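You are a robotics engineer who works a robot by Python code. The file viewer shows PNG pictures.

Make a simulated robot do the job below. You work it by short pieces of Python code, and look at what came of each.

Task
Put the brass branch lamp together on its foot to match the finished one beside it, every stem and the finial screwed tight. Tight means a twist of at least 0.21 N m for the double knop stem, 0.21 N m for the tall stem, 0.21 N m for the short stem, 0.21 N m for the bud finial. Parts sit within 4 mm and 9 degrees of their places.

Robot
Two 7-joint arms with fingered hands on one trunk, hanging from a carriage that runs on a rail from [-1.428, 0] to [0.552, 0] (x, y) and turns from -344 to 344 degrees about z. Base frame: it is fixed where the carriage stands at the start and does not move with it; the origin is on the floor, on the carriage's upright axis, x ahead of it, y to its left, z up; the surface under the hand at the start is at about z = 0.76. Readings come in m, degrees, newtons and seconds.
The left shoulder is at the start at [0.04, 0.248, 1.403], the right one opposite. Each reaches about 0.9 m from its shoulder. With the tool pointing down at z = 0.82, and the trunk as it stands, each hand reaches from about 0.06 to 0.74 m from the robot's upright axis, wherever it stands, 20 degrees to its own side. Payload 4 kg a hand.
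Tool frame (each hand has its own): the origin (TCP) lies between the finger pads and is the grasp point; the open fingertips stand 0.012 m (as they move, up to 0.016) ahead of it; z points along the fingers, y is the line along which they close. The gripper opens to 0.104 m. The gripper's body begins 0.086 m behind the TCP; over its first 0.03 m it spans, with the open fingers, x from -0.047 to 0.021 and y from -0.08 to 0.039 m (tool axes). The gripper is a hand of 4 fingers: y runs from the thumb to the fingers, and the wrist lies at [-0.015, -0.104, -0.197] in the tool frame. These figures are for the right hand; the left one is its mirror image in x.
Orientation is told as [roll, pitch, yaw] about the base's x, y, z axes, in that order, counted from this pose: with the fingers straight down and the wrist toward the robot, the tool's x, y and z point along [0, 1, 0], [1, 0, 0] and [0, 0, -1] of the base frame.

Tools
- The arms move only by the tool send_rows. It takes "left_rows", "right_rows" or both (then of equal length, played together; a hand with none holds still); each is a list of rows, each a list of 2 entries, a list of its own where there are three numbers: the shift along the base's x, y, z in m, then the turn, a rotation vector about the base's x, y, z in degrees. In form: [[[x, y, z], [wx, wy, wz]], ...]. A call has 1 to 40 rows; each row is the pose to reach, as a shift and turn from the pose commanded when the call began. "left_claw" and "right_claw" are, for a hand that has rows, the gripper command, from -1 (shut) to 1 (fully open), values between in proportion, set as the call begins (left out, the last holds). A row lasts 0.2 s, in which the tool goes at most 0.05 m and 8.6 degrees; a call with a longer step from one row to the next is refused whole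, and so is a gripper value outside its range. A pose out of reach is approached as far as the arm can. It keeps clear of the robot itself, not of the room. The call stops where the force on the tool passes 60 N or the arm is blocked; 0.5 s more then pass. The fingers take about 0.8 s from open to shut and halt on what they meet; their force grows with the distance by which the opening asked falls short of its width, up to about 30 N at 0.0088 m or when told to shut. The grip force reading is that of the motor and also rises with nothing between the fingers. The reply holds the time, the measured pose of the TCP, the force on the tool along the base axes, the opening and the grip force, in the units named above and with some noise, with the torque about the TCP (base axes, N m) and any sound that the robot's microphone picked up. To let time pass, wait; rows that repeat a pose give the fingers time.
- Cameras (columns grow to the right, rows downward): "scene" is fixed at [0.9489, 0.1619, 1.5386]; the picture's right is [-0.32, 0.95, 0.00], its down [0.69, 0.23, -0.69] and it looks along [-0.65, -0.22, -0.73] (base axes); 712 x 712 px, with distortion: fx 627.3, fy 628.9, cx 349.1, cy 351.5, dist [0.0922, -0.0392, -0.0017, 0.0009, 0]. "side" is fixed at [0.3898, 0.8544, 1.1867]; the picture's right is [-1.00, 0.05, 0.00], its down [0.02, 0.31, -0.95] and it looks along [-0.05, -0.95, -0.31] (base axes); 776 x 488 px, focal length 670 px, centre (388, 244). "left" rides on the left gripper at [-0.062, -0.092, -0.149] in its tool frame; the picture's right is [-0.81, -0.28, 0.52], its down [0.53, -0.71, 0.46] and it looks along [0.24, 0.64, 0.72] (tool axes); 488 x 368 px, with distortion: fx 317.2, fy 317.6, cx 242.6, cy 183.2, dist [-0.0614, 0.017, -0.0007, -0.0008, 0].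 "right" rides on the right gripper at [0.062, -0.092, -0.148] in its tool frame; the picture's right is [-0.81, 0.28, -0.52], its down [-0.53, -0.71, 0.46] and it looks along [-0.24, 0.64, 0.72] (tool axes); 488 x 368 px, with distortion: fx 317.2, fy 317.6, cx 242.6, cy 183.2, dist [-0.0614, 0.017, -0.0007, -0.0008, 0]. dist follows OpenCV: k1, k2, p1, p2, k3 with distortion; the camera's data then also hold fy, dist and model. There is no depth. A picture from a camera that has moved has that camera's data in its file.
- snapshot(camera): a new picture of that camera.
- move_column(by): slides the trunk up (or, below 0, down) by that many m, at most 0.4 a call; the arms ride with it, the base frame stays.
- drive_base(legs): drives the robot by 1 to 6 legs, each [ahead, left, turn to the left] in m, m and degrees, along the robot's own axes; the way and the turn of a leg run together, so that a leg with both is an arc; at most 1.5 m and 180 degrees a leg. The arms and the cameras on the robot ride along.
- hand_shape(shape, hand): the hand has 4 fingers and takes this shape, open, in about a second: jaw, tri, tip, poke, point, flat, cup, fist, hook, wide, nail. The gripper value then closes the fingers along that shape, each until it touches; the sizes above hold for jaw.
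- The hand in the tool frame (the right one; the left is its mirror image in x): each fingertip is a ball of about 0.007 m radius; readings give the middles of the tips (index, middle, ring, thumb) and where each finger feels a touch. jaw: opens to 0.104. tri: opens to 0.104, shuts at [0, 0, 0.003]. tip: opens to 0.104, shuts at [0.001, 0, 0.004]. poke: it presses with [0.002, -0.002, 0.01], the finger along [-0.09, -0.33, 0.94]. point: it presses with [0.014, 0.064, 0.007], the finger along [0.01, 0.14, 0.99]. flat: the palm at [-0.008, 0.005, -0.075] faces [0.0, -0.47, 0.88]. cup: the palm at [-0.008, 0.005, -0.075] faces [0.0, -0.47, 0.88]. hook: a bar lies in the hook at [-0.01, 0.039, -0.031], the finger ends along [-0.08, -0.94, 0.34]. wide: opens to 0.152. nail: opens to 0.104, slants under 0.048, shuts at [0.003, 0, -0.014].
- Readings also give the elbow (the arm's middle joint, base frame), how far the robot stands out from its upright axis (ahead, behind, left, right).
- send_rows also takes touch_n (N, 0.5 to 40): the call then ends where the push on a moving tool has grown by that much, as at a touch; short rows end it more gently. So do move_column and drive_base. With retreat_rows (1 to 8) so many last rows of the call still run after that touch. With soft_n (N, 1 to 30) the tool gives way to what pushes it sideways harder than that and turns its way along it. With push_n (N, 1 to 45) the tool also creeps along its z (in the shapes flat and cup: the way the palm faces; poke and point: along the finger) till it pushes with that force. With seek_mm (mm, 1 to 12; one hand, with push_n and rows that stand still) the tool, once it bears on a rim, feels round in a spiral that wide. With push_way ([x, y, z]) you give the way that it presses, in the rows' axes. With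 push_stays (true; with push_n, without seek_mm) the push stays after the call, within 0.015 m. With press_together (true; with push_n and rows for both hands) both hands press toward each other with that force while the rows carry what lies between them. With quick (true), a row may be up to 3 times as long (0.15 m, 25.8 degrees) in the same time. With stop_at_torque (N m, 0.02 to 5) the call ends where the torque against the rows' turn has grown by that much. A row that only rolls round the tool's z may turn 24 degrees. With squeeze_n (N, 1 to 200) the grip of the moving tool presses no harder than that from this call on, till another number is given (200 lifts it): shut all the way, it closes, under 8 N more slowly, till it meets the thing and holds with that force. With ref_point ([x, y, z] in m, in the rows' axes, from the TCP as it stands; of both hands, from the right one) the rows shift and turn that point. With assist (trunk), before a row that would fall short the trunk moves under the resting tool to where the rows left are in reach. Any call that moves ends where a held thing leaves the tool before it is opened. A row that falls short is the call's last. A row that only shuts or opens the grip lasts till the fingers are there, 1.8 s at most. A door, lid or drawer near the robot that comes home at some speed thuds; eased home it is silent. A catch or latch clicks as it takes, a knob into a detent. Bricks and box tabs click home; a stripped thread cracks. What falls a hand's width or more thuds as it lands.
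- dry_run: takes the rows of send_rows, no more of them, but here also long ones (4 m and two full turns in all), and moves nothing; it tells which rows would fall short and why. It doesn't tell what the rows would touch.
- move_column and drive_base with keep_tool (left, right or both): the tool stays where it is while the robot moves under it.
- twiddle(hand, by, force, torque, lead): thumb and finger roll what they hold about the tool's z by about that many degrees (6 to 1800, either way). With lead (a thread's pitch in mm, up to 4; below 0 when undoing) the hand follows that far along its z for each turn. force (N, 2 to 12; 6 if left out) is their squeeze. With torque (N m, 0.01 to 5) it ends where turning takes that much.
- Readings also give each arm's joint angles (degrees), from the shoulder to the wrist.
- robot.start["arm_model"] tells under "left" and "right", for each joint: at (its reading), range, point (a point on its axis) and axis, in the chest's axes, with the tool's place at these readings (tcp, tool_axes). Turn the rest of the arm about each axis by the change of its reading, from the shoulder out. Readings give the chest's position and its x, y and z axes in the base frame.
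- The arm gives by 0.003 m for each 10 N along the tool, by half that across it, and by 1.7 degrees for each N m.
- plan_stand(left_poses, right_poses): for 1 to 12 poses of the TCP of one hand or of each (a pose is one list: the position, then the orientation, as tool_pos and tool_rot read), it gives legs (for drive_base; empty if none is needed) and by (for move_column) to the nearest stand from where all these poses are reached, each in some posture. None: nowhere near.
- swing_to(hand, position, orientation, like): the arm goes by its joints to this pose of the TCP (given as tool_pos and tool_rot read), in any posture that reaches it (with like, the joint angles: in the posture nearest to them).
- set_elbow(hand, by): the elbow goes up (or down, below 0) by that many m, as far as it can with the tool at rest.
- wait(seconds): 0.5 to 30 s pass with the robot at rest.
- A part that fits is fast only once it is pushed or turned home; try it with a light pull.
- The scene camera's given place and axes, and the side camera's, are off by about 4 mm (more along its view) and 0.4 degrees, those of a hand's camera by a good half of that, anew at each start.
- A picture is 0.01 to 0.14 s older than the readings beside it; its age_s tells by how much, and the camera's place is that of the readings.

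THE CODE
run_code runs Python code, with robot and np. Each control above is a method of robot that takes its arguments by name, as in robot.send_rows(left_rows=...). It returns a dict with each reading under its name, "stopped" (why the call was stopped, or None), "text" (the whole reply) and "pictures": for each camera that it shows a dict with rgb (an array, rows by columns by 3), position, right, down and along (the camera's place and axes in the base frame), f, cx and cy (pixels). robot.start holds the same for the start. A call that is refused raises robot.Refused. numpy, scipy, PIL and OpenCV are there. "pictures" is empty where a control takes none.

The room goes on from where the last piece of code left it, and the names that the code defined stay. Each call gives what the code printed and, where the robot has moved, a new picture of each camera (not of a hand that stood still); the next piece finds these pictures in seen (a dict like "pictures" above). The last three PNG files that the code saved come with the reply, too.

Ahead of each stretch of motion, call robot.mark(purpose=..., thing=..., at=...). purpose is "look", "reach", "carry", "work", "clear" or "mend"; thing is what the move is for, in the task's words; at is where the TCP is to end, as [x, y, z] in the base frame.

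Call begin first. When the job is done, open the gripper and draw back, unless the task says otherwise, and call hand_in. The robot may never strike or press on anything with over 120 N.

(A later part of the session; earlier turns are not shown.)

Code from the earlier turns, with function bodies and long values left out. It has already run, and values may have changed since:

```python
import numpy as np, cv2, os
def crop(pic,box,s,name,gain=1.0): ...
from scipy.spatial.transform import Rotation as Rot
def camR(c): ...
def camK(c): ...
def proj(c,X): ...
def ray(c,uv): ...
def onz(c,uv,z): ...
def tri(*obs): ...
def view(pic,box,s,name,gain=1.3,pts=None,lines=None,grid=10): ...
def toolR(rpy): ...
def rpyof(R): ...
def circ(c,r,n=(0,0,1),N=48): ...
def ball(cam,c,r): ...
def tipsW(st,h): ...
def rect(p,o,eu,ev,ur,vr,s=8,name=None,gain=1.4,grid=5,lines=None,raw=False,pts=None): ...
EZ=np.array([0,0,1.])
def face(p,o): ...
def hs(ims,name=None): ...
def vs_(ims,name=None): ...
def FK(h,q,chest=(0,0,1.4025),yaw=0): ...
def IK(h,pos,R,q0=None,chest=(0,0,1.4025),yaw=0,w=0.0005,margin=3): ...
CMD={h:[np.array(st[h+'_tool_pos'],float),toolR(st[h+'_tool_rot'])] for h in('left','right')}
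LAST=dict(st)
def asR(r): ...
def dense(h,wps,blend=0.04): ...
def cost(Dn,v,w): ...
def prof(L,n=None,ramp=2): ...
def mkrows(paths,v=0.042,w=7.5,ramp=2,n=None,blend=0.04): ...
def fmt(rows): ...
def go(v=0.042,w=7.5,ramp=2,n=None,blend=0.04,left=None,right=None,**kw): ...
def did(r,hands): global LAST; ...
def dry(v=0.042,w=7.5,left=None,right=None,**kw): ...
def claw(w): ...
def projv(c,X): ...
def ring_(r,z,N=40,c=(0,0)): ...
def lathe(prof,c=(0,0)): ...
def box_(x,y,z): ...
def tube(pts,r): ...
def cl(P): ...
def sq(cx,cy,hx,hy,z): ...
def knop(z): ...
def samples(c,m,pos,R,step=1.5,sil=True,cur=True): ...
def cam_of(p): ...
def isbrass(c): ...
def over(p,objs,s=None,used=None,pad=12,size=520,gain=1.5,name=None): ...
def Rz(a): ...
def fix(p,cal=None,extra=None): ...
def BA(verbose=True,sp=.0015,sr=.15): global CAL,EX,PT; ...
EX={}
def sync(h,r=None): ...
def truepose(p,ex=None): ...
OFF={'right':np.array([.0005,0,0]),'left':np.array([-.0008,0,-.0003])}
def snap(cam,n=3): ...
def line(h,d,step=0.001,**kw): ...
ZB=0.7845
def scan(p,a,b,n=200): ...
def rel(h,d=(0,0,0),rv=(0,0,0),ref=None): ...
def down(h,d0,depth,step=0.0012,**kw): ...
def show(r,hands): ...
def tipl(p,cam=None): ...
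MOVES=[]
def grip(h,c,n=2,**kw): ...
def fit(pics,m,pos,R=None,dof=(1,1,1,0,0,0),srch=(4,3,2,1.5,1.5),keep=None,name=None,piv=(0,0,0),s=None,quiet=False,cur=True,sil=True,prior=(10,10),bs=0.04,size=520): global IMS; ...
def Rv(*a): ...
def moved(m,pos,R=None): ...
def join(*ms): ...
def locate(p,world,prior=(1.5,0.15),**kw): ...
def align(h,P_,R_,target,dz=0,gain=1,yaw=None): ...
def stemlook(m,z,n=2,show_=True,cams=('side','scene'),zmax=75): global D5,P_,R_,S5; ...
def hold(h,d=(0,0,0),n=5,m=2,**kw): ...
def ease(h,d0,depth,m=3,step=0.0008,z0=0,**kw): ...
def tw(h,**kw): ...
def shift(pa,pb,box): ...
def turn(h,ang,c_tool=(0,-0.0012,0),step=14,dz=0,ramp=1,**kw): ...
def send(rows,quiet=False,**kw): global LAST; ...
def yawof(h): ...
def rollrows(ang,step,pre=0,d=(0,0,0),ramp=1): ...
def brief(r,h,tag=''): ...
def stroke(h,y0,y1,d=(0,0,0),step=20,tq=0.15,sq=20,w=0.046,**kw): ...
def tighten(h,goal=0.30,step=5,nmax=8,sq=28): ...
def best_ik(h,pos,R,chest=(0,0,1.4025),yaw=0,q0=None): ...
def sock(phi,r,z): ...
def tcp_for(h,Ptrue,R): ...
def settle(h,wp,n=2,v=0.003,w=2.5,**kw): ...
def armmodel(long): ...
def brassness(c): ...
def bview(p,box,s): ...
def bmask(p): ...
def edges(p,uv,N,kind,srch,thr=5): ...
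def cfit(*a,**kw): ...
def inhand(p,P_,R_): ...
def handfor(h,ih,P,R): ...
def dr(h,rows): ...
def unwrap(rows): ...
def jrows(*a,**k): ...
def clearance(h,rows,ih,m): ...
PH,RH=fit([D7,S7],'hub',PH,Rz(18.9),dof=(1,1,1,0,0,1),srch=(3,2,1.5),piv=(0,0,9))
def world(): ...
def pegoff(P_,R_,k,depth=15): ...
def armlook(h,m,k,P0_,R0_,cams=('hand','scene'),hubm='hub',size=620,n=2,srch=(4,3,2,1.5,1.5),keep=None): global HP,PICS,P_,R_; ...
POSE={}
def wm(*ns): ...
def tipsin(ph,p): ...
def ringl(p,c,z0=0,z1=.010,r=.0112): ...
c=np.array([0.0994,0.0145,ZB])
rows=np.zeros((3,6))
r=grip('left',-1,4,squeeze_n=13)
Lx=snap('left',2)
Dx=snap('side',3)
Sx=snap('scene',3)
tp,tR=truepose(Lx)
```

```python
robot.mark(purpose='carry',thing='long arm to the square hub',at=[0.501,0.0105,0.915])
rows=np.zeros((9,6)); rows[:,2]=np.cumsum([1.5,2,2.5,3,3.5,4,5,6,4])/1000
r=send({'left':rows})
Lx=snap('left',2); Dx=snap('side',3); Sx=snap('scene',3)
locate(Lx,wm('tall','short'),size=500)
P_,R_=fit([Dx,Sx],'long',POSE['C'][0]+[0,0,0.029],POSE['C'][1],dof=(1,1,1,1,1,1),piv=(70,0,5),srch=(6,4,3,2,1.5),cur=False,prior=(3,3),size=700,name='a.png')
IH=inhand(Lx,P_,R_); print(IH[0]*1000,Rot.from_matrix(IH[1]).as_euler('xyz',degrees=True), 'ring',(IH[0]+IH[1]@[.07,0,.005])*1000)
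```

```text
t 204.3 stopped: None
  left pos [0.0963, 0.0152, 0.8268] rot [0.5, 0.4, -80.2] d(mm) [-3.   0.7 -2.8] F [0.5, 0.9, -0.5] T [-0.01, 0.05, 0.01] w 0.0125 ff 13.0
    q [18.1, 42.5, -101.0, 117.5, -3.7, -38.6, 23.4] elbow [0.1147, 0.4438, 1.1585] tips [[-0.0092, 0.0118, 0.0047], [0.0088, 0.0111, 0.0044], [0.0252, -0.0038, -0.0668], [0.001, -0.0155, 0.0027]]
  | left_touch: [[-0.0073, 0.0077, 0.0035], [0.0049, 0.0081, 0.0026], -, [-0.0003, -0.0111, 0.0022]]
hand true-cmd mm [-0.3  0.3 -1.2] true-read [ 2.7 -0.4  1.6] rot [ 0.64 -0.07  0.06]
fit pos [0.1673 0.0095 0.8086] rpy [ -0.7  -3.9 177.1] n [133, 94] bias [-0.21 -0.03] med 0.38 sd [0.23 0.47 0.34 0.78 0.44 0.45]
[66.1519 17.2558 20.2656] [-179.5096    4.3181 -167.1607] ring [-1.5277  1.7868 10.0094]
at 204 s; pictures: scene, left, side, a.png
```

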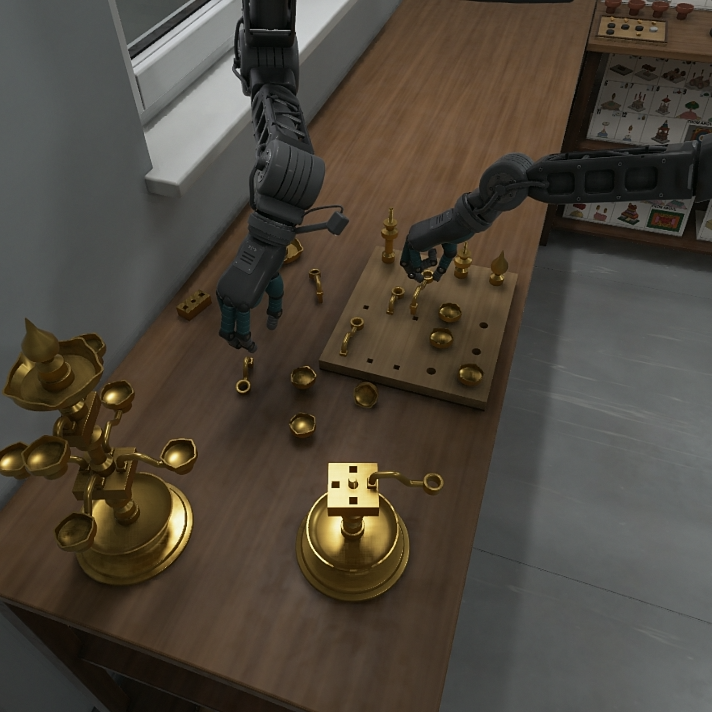

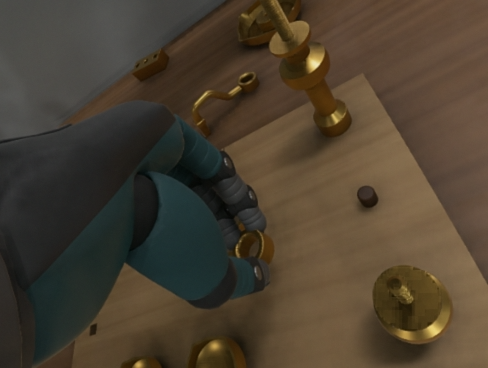

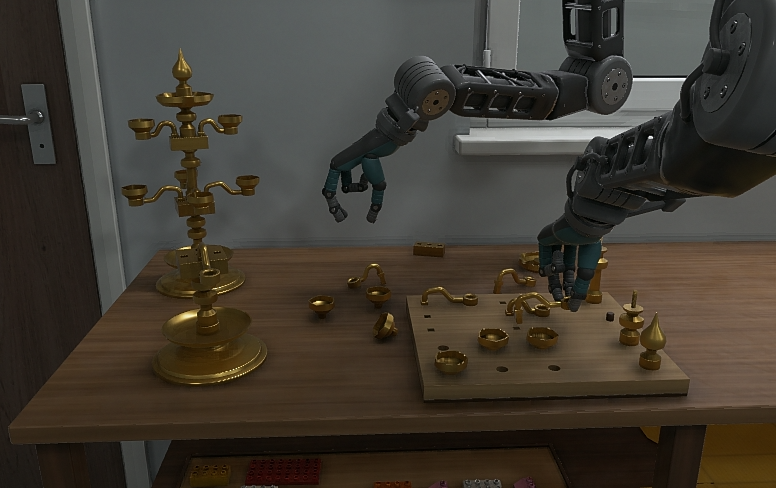

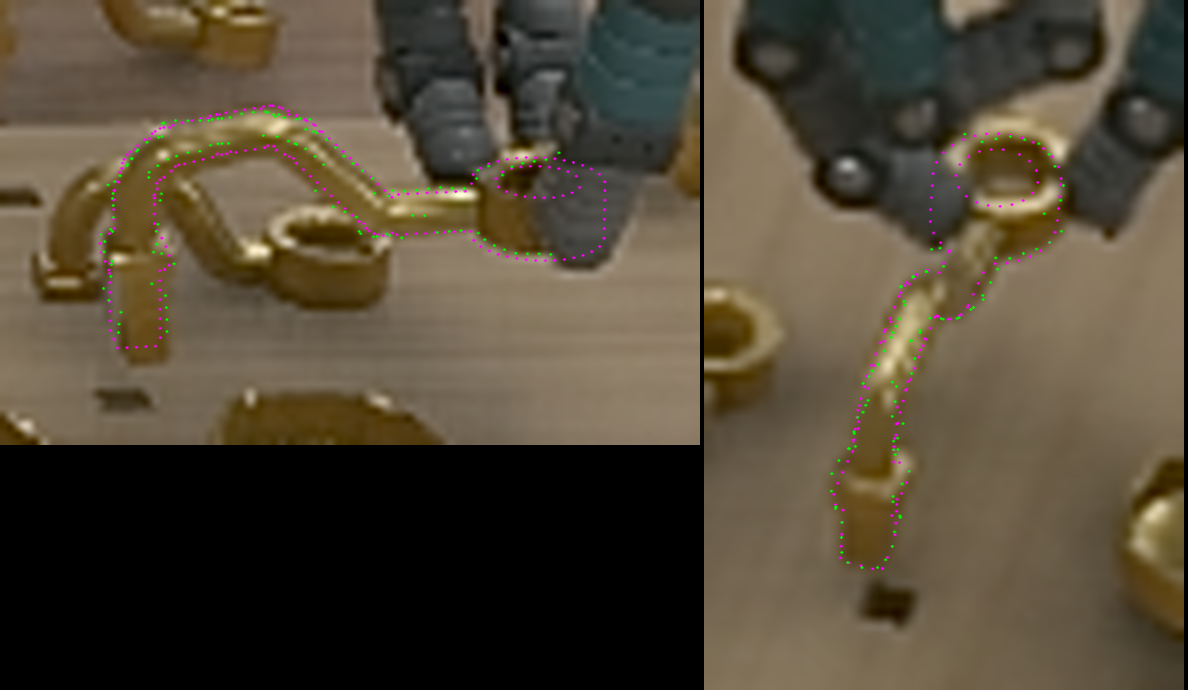

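```python
tp,tR=truepose(Lx)
def fitheld(pics,m,tp,tR,ringt,R0,L=70,size=560,prior=(2,3),srch=(5,4,3,2,1.5,1.5),keep=None):
    rc=tp+tR@np.array(ringt)/1000
    return fit(pics,m,rc-R0@[L/1000,0,.005],R0,dof=(1,1,1,1,1,1),piv=(L,0,5),srch=srch,cur=True,prior=prior,size=size,name='a.png',keep=keep)
R0=Rot.from_euler('xyz',[0,-6,175],degrees=True).as_matrix()
P_,R_=fitheld([Dx,Sx,Lx],'long',tp,tR,(0,-1,5),R0,keep=lambda n,X,uv:(X[:,0]>66) if n=='left' else (X[:,0]<62) if n=='side' else np.ones(len(X),bool))
IH=inhand(Lx,P_,R_); print(IH[0]*1000,Rot.from_matrix(IH[1]).as_euler('xyz',degrees=True), 'ring',(IH[0]+IH[1]@[.07,0,.005])*1000)
```

```text
fit pos [0.1672 0.0096 0.8095] rpy [  1.6  -5.6 175.5] n [125, 106, 63] bias [-0.6   0.09 -0.1 ] med 0.31 sd [0.12 0.17 0.23 0.77 0.33 0.27]
[65.9932 17.175  19.3968] [-177.2703    6.0218 -165.5006] ring [-0.8365 -0.3536  7.0865]
at 204 s; pictures: a.png
```

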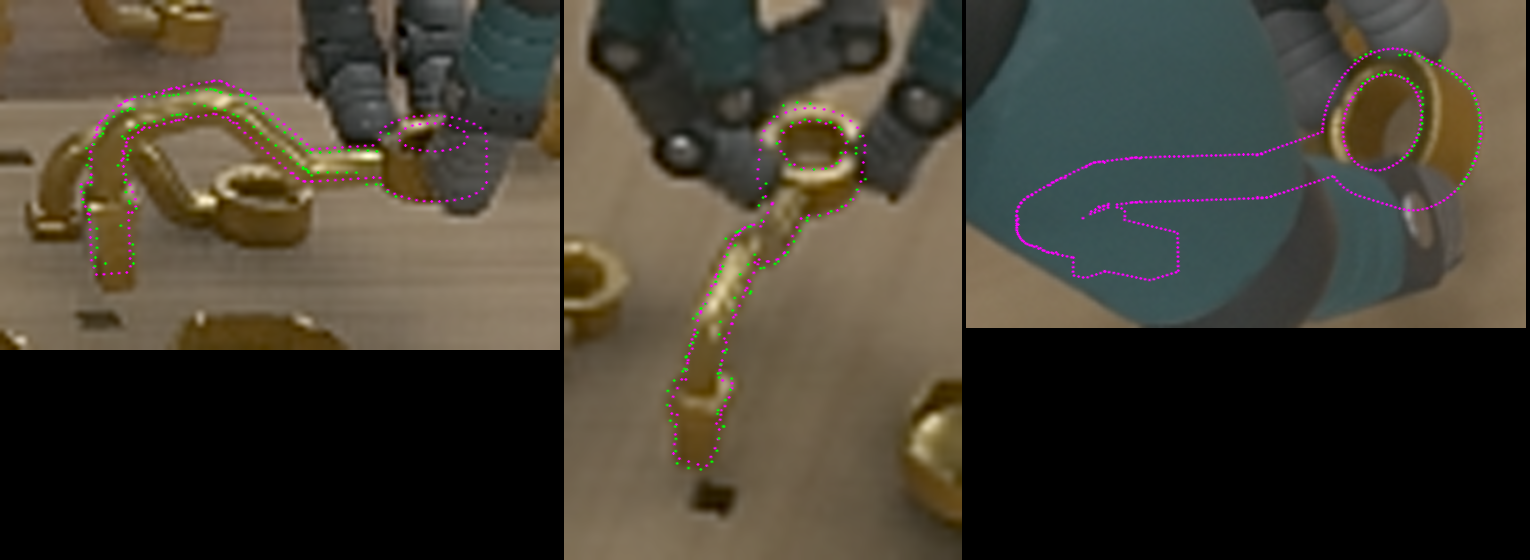

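```python
R0=Rot.from_euler('xyz',[0,-9,175.5],degrees=True).as_matrix()
kp=lambda n,X,uv:(X[:,0]>66) if n=='left' else (X[:,0]<62) if n=='side' else np.ones(len(X),bool)
P_,R_=fitheld([Dx,Sx,Lx],'long',tp,tR,(-1,-0.5,6.5),R0,keep=kp,srch=(3,2,1.5,1.5,1.2))
IH=inhand(Lx,P_,R_); print(IH[0]*1000,Rot.from_matrix(IH[1]).as_euler('xyz',degrees=True), 'ring',(IH[0]+IH[1]@[.07,0,.005])*1000)
```

```text
fit pos [0.1664 0.0094 0.8057] rpy [  0.6  -8.8 175. ] n [129, 108, 51] bias [ 0.2  -0.04 -0.06] med 0.24 sd [0.11 0.17 0.21 0.73 0.3  0.27]
[65.1572 17.2945 23.1505] [-178.1896    9.1614 -164.9565] ring [-0.7721 -0.5885  7.0716]
at 204 s; pictures: a.png
```

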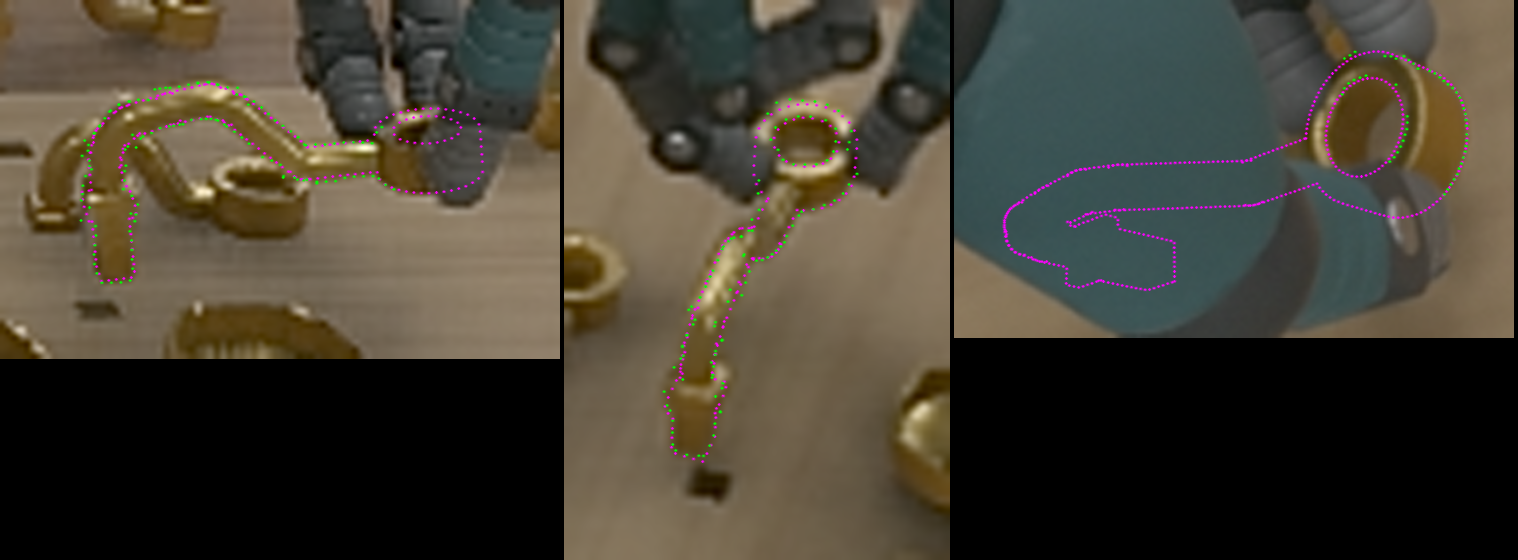

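```python
k=2; s_=PH+RH@(Rz(90*k)@[.02,0,.018]); Rs=RH@Rz(90*k)
OFF['left']=np.array([-0.0003,0.0003,-0.0012]); EX[id(Lx)][:3]=0
wp=handfor('left',IH,s_+[0,0,0.021],Rs); print(wp[0],rpyof(wp[1]))
p0=CMD['left'][0]
path=[(p0+[0.03,0,0.045],None,0.04),(wp[0]+[-0.06,0,0.02],wp[1],0.05),(wp[0]+[0,0,0.012],wp[1],0.012),wp]
dry(left=path,v=0.036)
print(best_ik('left',wp[0],wp[1],q0=LAST['left_joint angles']))
```

```text
[0.5003 0.0099 0.942 ] [  9.3167  -0.6185 -56.3817]
15 rows: every row is in reach
[ 49.  32. -82.  97.  35. -45.  15.] e 0.0000 0.0 elbow [0.263 0.392 1.214]
at 204 s; pictures: scene, side
```

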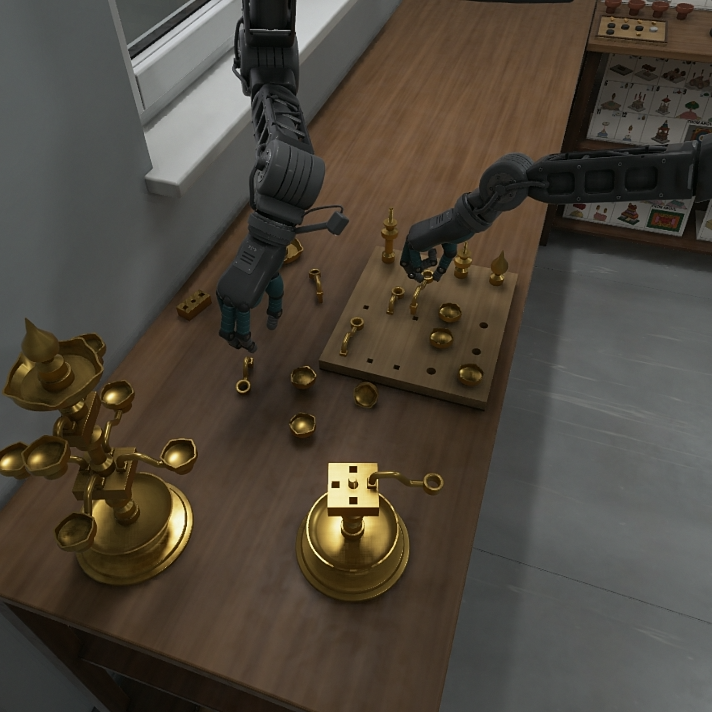

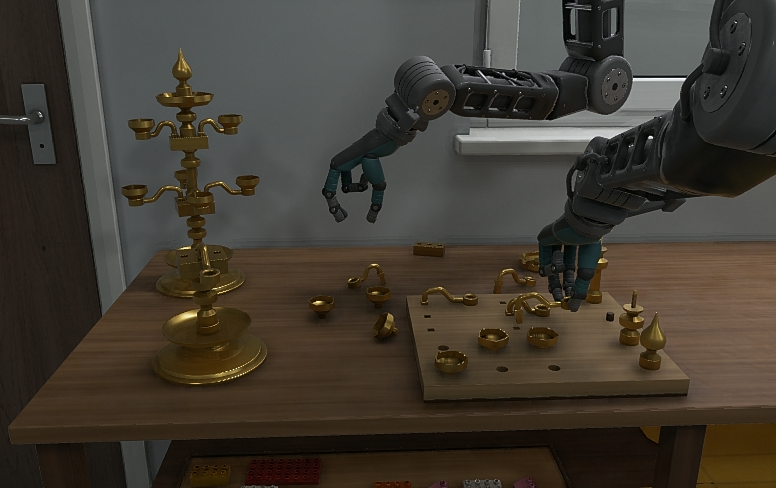

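```python
wp=handfor('left',IH,s_+[0,0,0.023],Rs)
path=[(p0+[0.03,0,0.045],None,0.04),(wp[0]+[-0.06,0,0.02],wp[1],0.05),(wp[0]+[0,0,0.012],wp[1],0.012),wp]
r=go(left=path,v=0.034)
def armlook2(h,m,k,IH,L=70,hubm=None,cams=('side','scene'),srch=(5,4,3,2,1.5,1.5),P0=None,R0=None,keep=None,size=560,prior=(3,3)):
    global P_,R_,PICS
    PICS=[snap(c,3) for c in cams]
    if P0 is None: P0=CMD[h][0]+OFF[h]+CMD[h][1]@IH[0]; R0=CMD[h][1]@IH[1]
    P_,R_=fit(PICS,m,P0,R0,dof=(1,1,1,1,1,1),piv=(L/2,0,5),srch=srch,cur=True,prior=prior,size=size,name='a.png',keep=keep)
    pegoff(P_,R_,k)
armlook2('left','long',2,IH,keep=lambda n,X,uv:(X[:,0]<62) if n=='side' else np.ones(len(X),bool),size=750)
```

```text
t 208.0 stopped: None
  left pos [0.4975, 0.0081, 0.9418] rot [10.0, -0.1, -56.2] d(mm) [-2.8 -1.8 -2.2] F [-0.6, -0.1, -0.8] T [0.02, 0.03, 0.02] w 0.0121 ff 13.1
    q [49.8, 31.4, -83.3, 97.1, 34.1, -45.9, 16.9] elbow [0.2659, 0.3906, 1.2176] tips [[-0.0092, 0.0118, 0.0047], [0.0086, 0.0117, 0.0026], [0.0252, -0.0038, -0.0668], [0.0, -0.0162, 0.0027]]
  | left_touch: [[-0.0068, 0.0081, 0.0041], [0.0056, 0.0066, 0.0033], -, [-0.0012, -0.0108, 0.0035]]
fit pos [0.5627 0.0334 0.9297] rpy [  -2.6    0.8 -159. ] n [146, 137] bias [-0.08  0.03] med 0.27 sd [0.13 0.14 0.13 0.51 0.36 0.27]
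peg tip in socket frame mm [ 3.28 -1.9   7.09] tilt/yaw [-2.6  0.8  2.2]
at 208 s; pictures: scene, left, side, a.png
```

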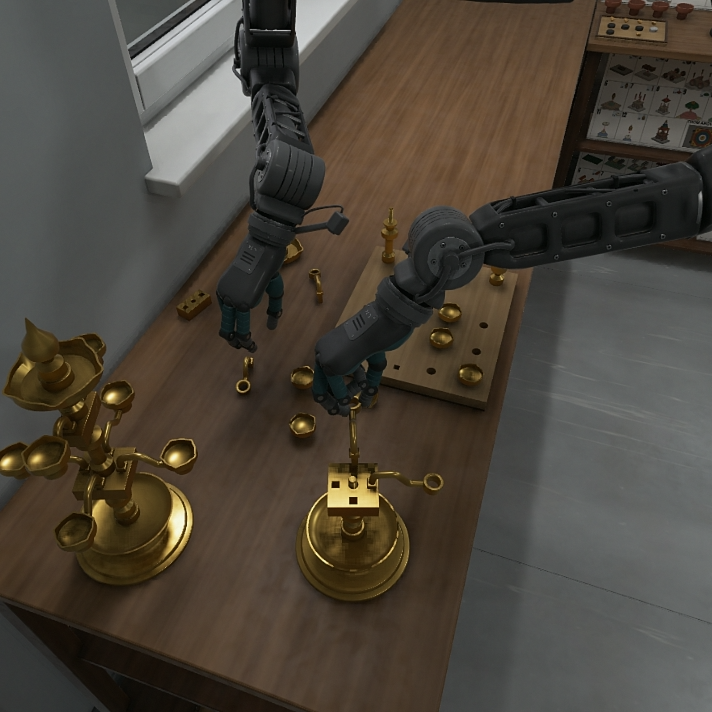

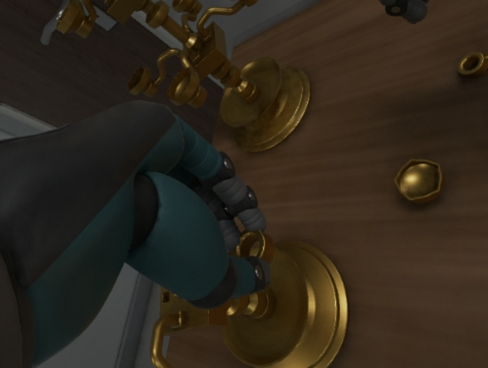

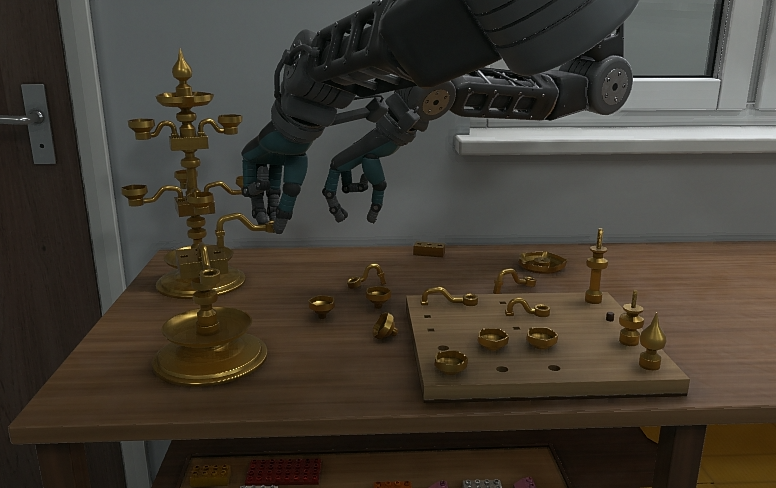

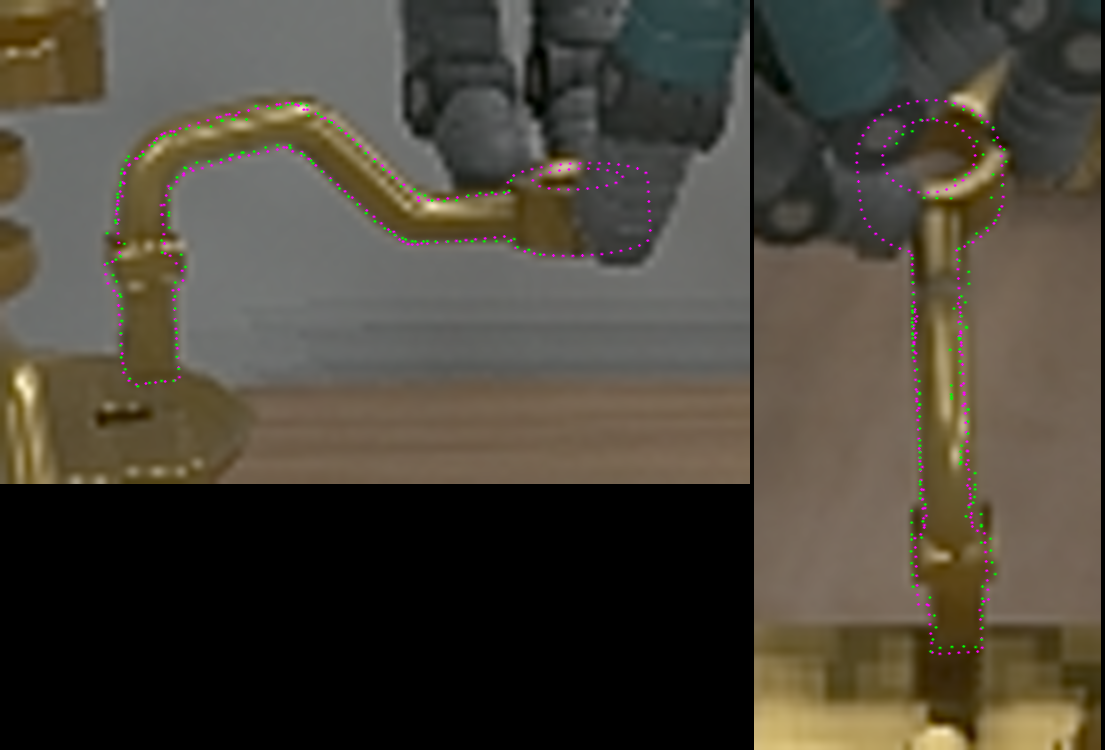

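```python
kp=lambda n,X,uv:(X[:,0]<62) if n=='side' else (X[:,0]<55)|(X[:,1]<-4)
Pa,Ra=cfit(PICS,'long',P_,R_,dof=(1,1,1,1,1,1),piv=(35,0,5),srch=(3,2,1.5,1.5),cur=False,prior=(3,3),size=750,keep=kp); pegoff(Pa,Ra,2); A_=IMS
hs(A_+[view(PICS[1],(335,435,375,495),12,None,grid=0)],'a.png')
```

```text
fit pos [0.5625 0.0338 0.9313] rpy [  -2.5    1.9 -158.6] n [138, 102] bias [-0.68 -0.37] med 0.3 sd [0.16 0.16 0.15 0.59 0.47 0.28]
peg tip in socket frame mm [ 3.01 -2.32  8.7 ] tilt/yaw [-2.5  1.9  2.6]
at 208 s; pictures: a.png
```

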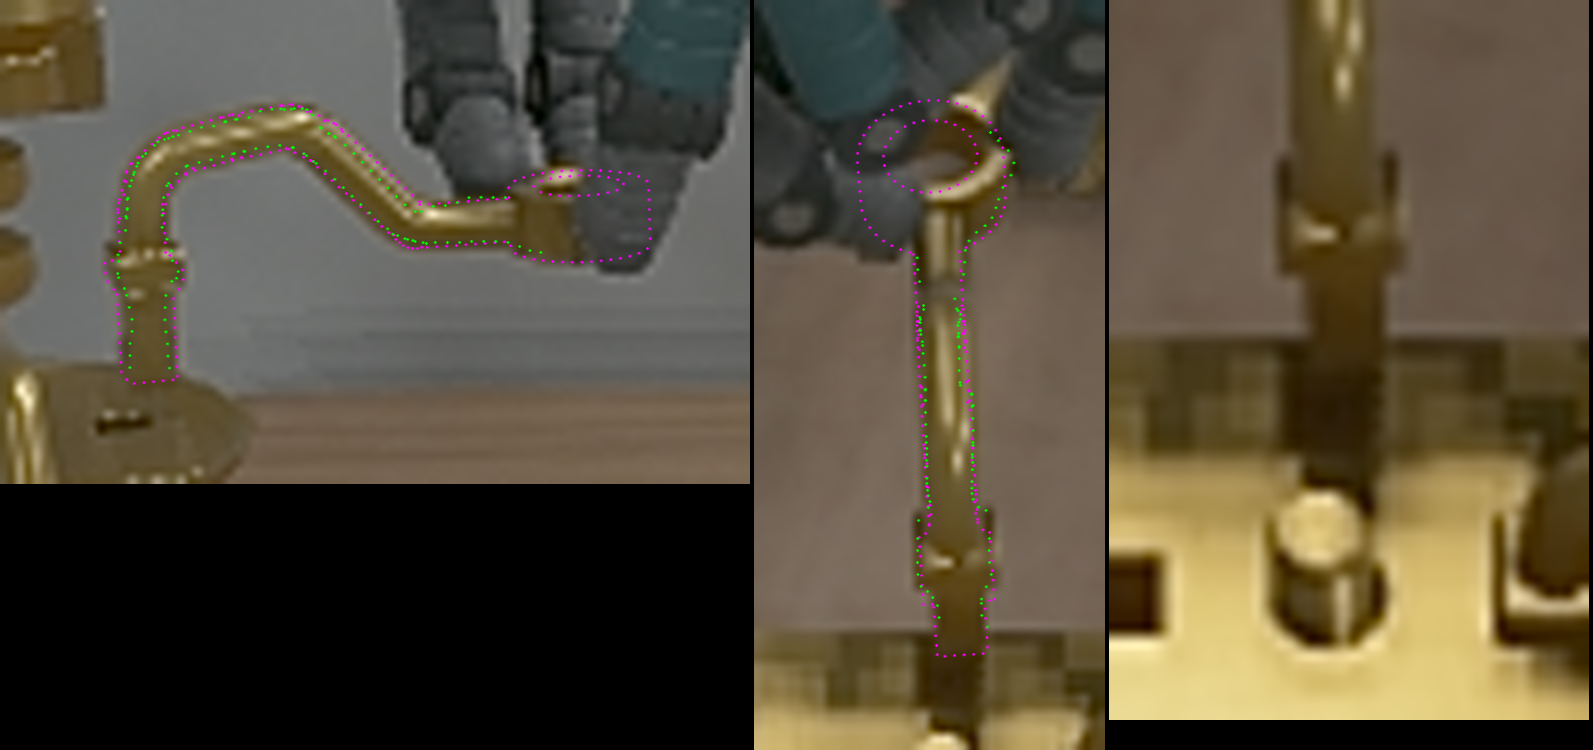

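```python
Pm=(P_*0.65+Pa*0.35); Rm=R_
wp=align('left',Pm,Rm,s_+[0,0,0.018],yaw=198.8)
Pn=s_+[0,0,0.018]
r=settle('left',wp,n=1)
armlook2('left','long',2,IH,P0=Pn,R0=Rs,keep=kp,size=750,srch=(3,2,1.5,1.5)); A_=IMS
hs(A_+[view(PICS[1],(335,435,375,495),12,None,grid=0)],'a.png')
```

```text
move mm [ 2.8  2.9 -3.8] turn [-2.7 -0.2 -2.2]
t 209.1 stopped: None
  left pos [0.5006, 0.0114, 0.9371] rot [8.6, -2.5, -58.5] d(mm) [-2.5 -1.4 -3.1] F [-0.1, 0.7, -1.0] T [-0.01, 0.04, 0.04] w 0.0117 ff 13.2
    q [49.7, 32.9, -83.7, 96.1, 37.3, -40.5, 13.2] elbow [0.261, 0.4003, 1.2223] tips [[-0.0092, 0.0118, 0.0047], [0.0086, 0.0117, 0.0026], [0.0252, -0.0038, -0.0668], [0.0, -0.0162, 0.0027]]
  | left_touch: [[-0.0071, 0.0081, 0.0043], [0.0056, 0.0071, 0.0031], -, [-0.0013, -0.0115, 0.0035]]
fit pos [0.5672 0.0342 0.9259] rpy [  -0.     1.5 -161. ] n [145, 130] bias [0.15 0.18] med 0.28 sd [0.13 0.16 0.14 0.66 0.39 0.28]
peg tip in socket frame mm [-1.52 -0.52  3.21] tilt/yaw [-0.   1.5  0.2]
at 209 s; pictures: scene, left, side, a.png
```

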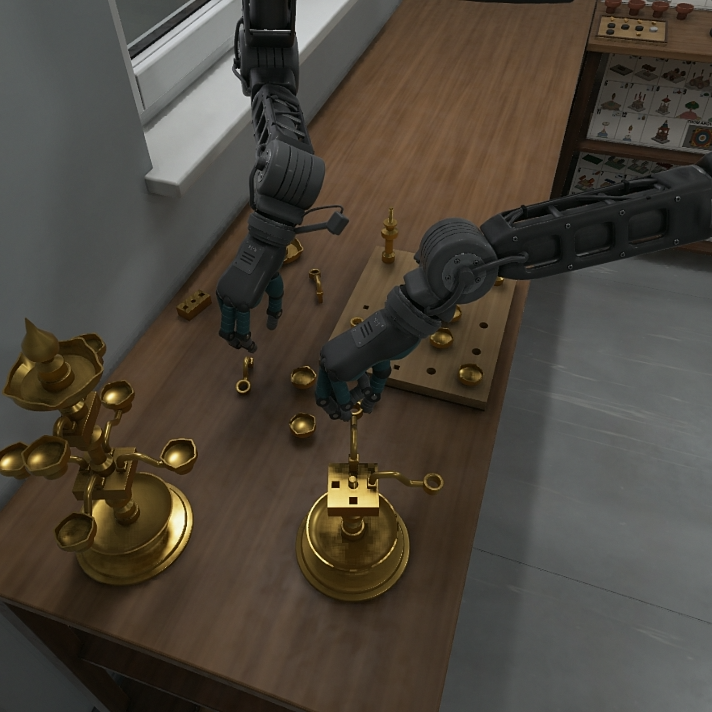

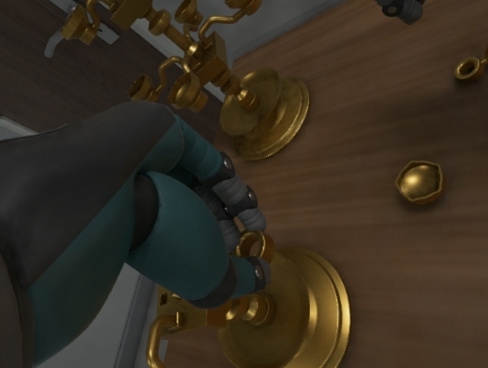

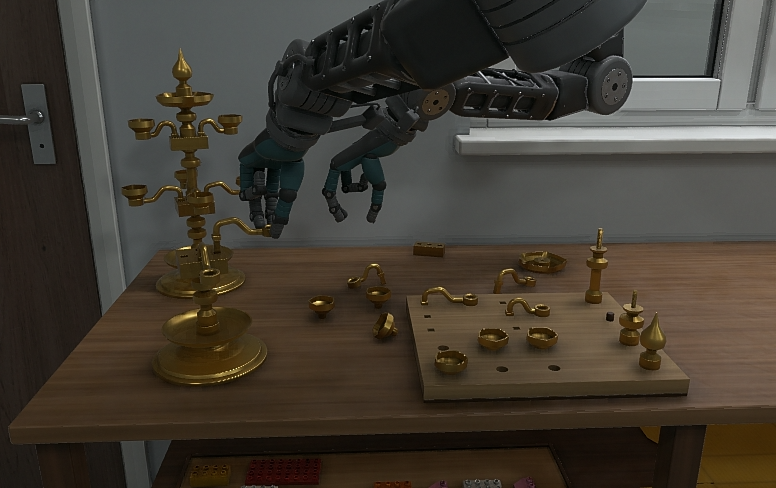

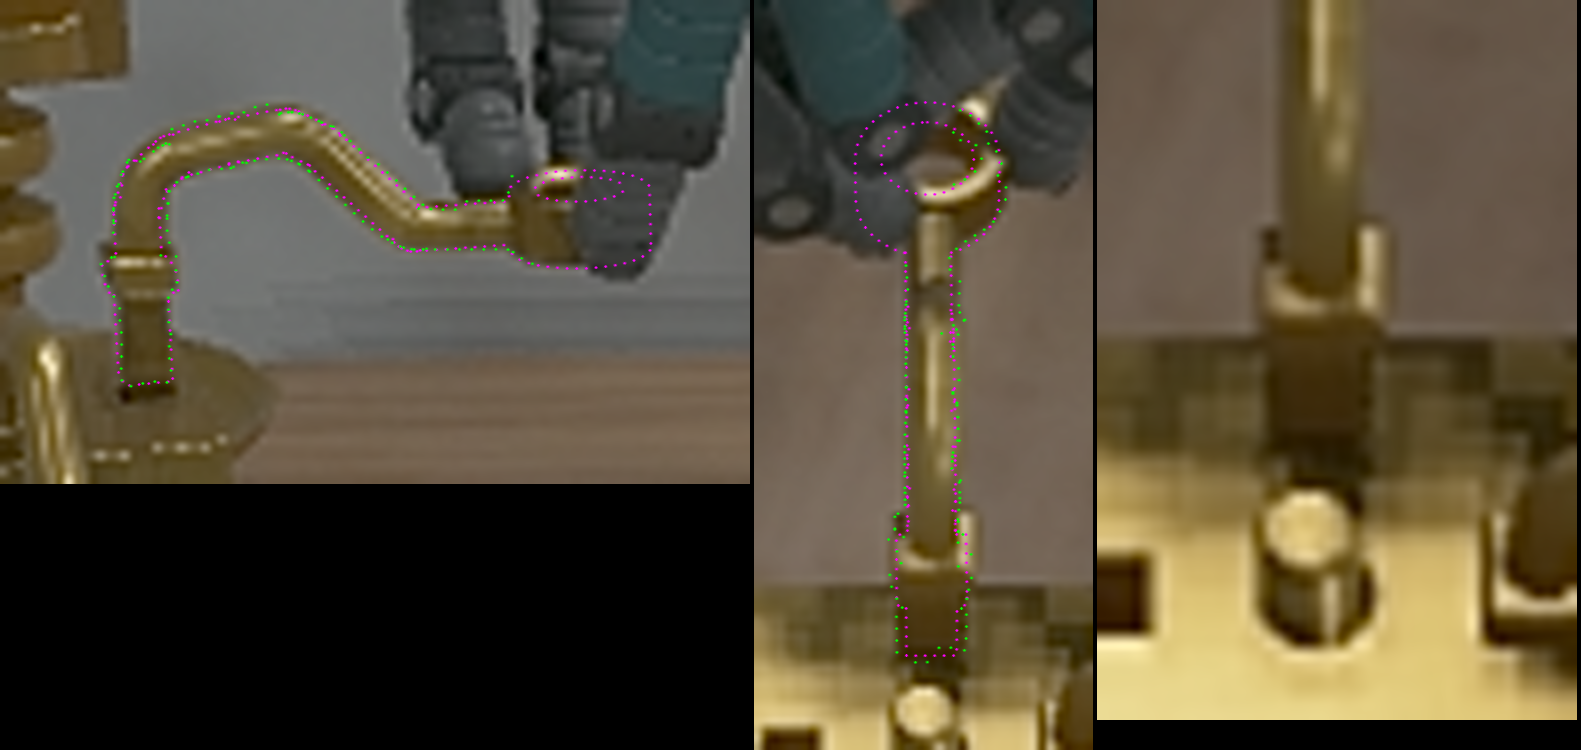

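```python
def sq(c,R,a): return np.array([c+R@np.array([x,y,0])*a/2 for x,y in[(1,1),(1,-1),(-1,-1),(-1,1),(1,1)]])
def sockl(p,PH,RH,ks=(0,1,2,3)): return [proj(cam_of(p),sq(PH+RH@(Rz(90*k)@[.02,0,.018]),RH,.0086)) for k in ks]+[proj(cam_of(p),sq(PH+[0,0,.018],RH,.058))]
D7=snap('side',6); S7=snap('scene',4)
hs([view(D7,(172,228,240,285),11,None,gain=1.6,grid=0,lines=sockl(D7,PH,RH)),view(D7,(172,228,240,285),11,None,gain=1.6,grid=0)],'a.png')
view(S7,(322,445,385,520),11,'b.png',grid=0,lines=sockl(S7,PH,RH))
```

```text
at 209 s; pictures: a.png, b.png
```

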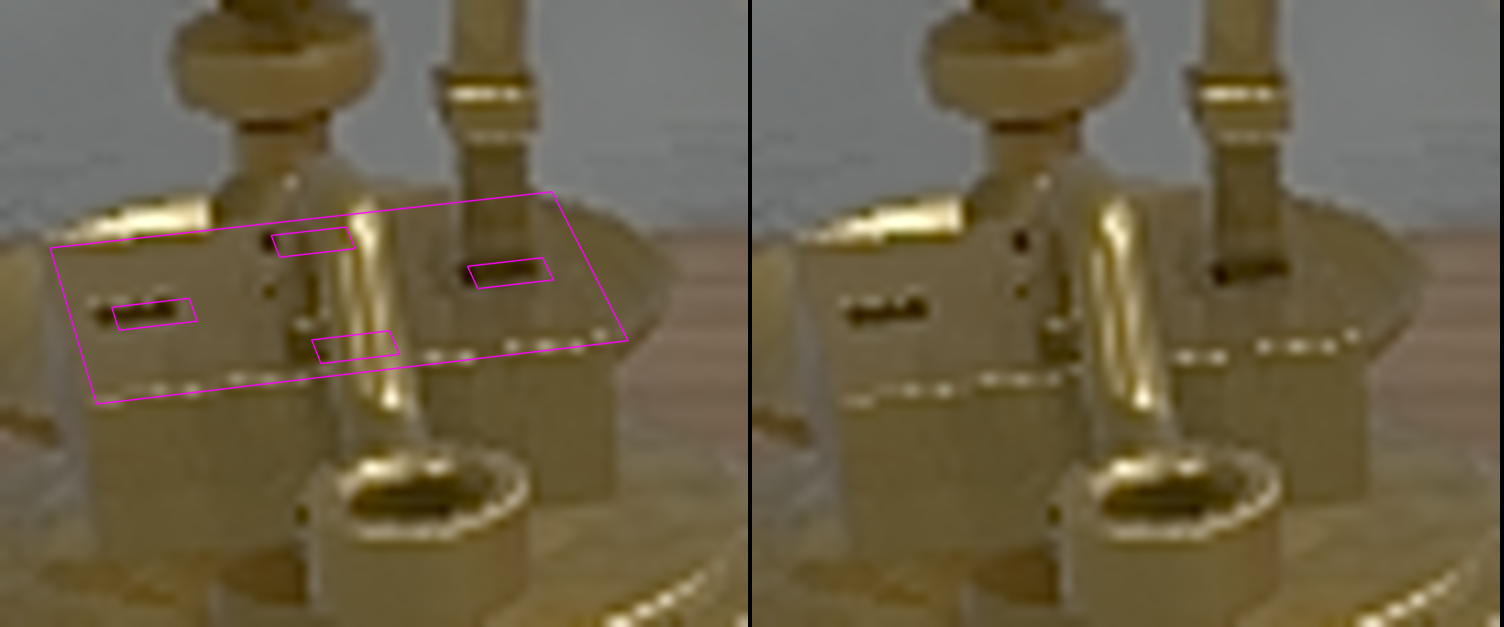

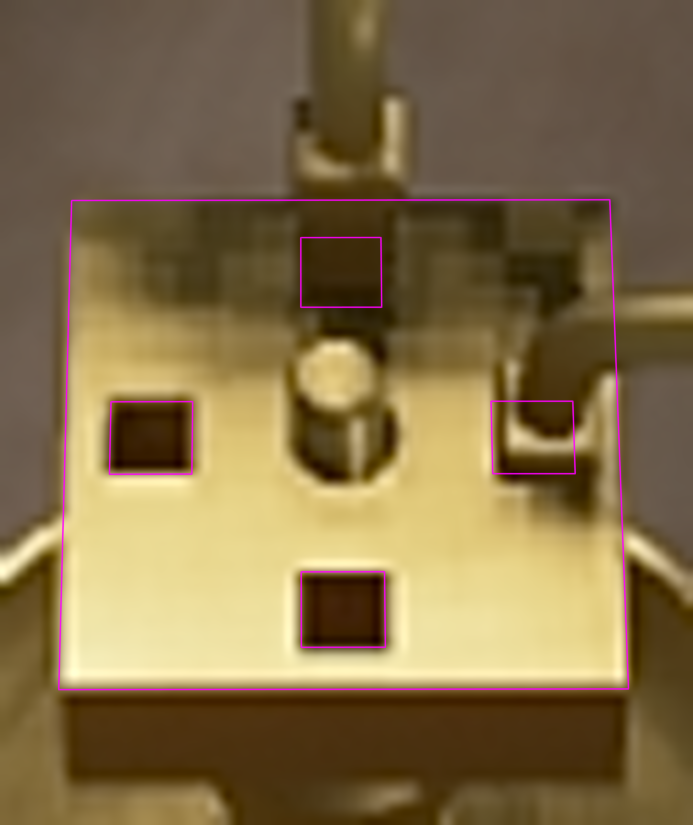

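```python
c0=cam_of(D7)
g=D7['rgb'].mean(2)
for k in (0,2):
    u=proj(c0,(PH+RH@(Rz(90*k)@[.02,0,.018]))[None])[0]
    x0,y0=int(round(u[0]))-7,int(round(u[1]))-3
    w=np.maximum(0,np.median(g[y0:y0+7,x0:x0+14])-8-g[y0:y0+7,x0:x0+14]); 
    if k==2: w[:2]=0
    Y,X=np.mgrid[y0:y0+7,x0:x0+14]; print(k,u,(w*X).sum()/w.sum()-u[0],(w*Y).sum()/w.sum()-u[1])
DL=np.array([-1.4,-0.1])
def lsnap(cam,n=3):
    p=snap(cam,n)
    if cam=='side':
        c=dict(fix(p)); c['cx']=c['cx']+DL[0]; c['cy']=c['cy']+DL[1]; p['cam']=c
    return p
def armlook2(h,m,k,IH,L=70,cams=('side','scene'),srch=(5,4,3,2,1.5,1.5),P0=None,R0=None,keep=None,size=560,prior=(3,3)):
    global P_,R_,PICS
    PICS=[lsnap(c,3) for c in cams]
    if P0 is None: P0=CMD[h][0]+OFF[h]+CMD[h][1]@IH[0]; R0=CMD[h][1]@IH[1]
    P_,R_=fit(PICS,m,P0,R0,dof=(1,1,1,1,1,1),piv=(L/2,0,5),srch=srch,cur=True,prior=prior,size=size,name='a.png',keep=keep)
    pegoff(P_,R_,k)
armlook2('left','long',2,IH,P0=Pn,R0=Rs,keep=kp,size=750,srch=(3,2,1.5,1.5))
```

```text
0 [185.5299 256.0636] -1.5419096295154304 -0.1458077822387338
2 [217.8959 252.3253] -1.4476007668550324 -0.27905851521165914
fit pos [0.5657 0.033  0.9255] rpy [   1.1    1.2 -162.3] n [143, 127] bias [0.17 0.27] med 0.26 sd [0.13 0.13 0.13 0.48 0.35 0.25]
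peg tip in socket frame mm [0.46 0.44 2.82] tilt/yaw [ 1.1  1.2 -1. ]
at 209 s; pictures: a.png
```

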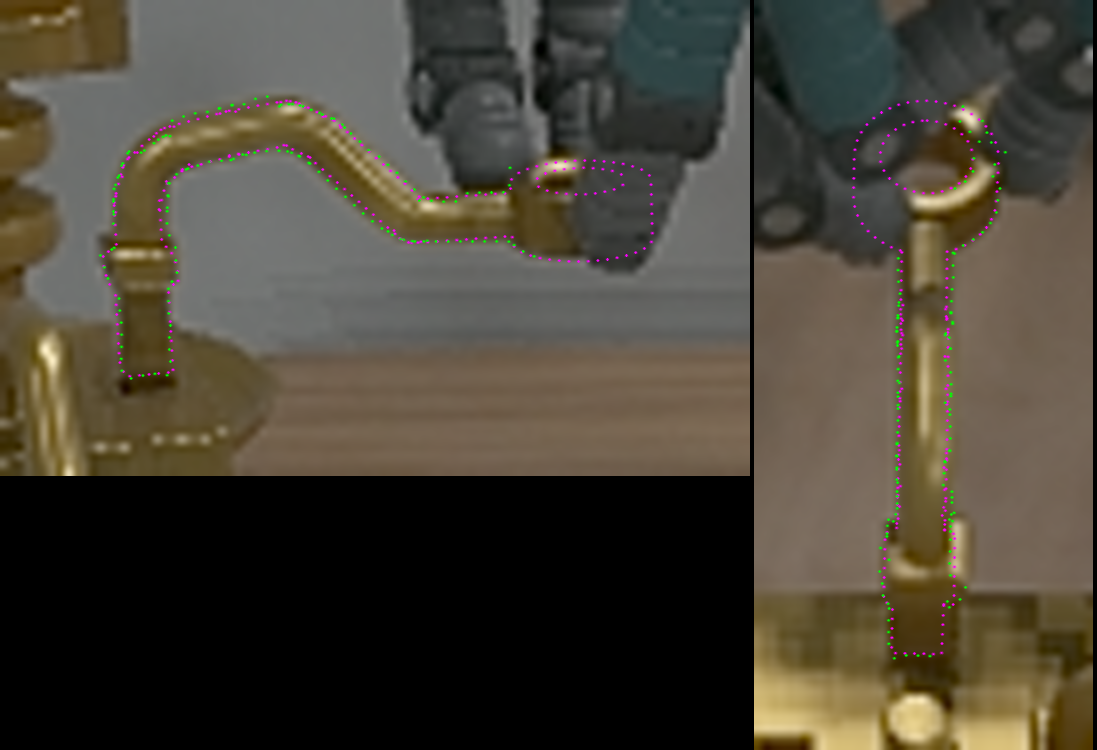

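```python
r=ease('left',(0.3,-0.6),7,m=1,step=0.0014,touch_n=3.5)
armlook2('left','long',2,IH,P0=s_+[0,0,0.011],R0=Rs,keep=lambda n,X,uv:kp(n,X,uv)&(X[:,2]>-9),size=750,srch=(4,3,2,1.5,1.5))
```

```text
t 210.6 stopped: None
  left pos [0.5022, 0.0122, 0.9301] rot [8.7, -2.5, -58.5] d(mm) [-1.2 -0.  -3.1] F [0.9, 0.0, -0.3] T [-0.01, 0.01, -0.01] w 0.0109 ff 13.2
    q [49.3, 32.4, -83.8, 94.9, 37.0, -39.7, 12.9] elbow [0.2617, 0.397, 1.2178] tips [[-0.0074, 0.0118, 0.0041], [0.0086, 0.0103, 0.003], [0.0252, -0.0038, -0.0668], [0.0007, -0.0158, 0.003]]
  | left_touch: [[-0.0065, 0.0083, 0.0046], [0.006, 0.0069, 0.0033], -, [-0.0001, -0.0112, 0.0033]]
fit pos [0.5678 0.0326 0.9201] rpy [  -0.6    1.8 -162.1] n [119, 115] bias [-0.26  0.16] med 0.28 sd [0.16 0.15 0.17 0.61 0.48 0.28]
peg tip in socket frame mm [-1.65  1.06 -2.53] tilt/yaw [-0.6  1.8 -0.9]
at 211 s; pictures: scene, left, side, a.png
```

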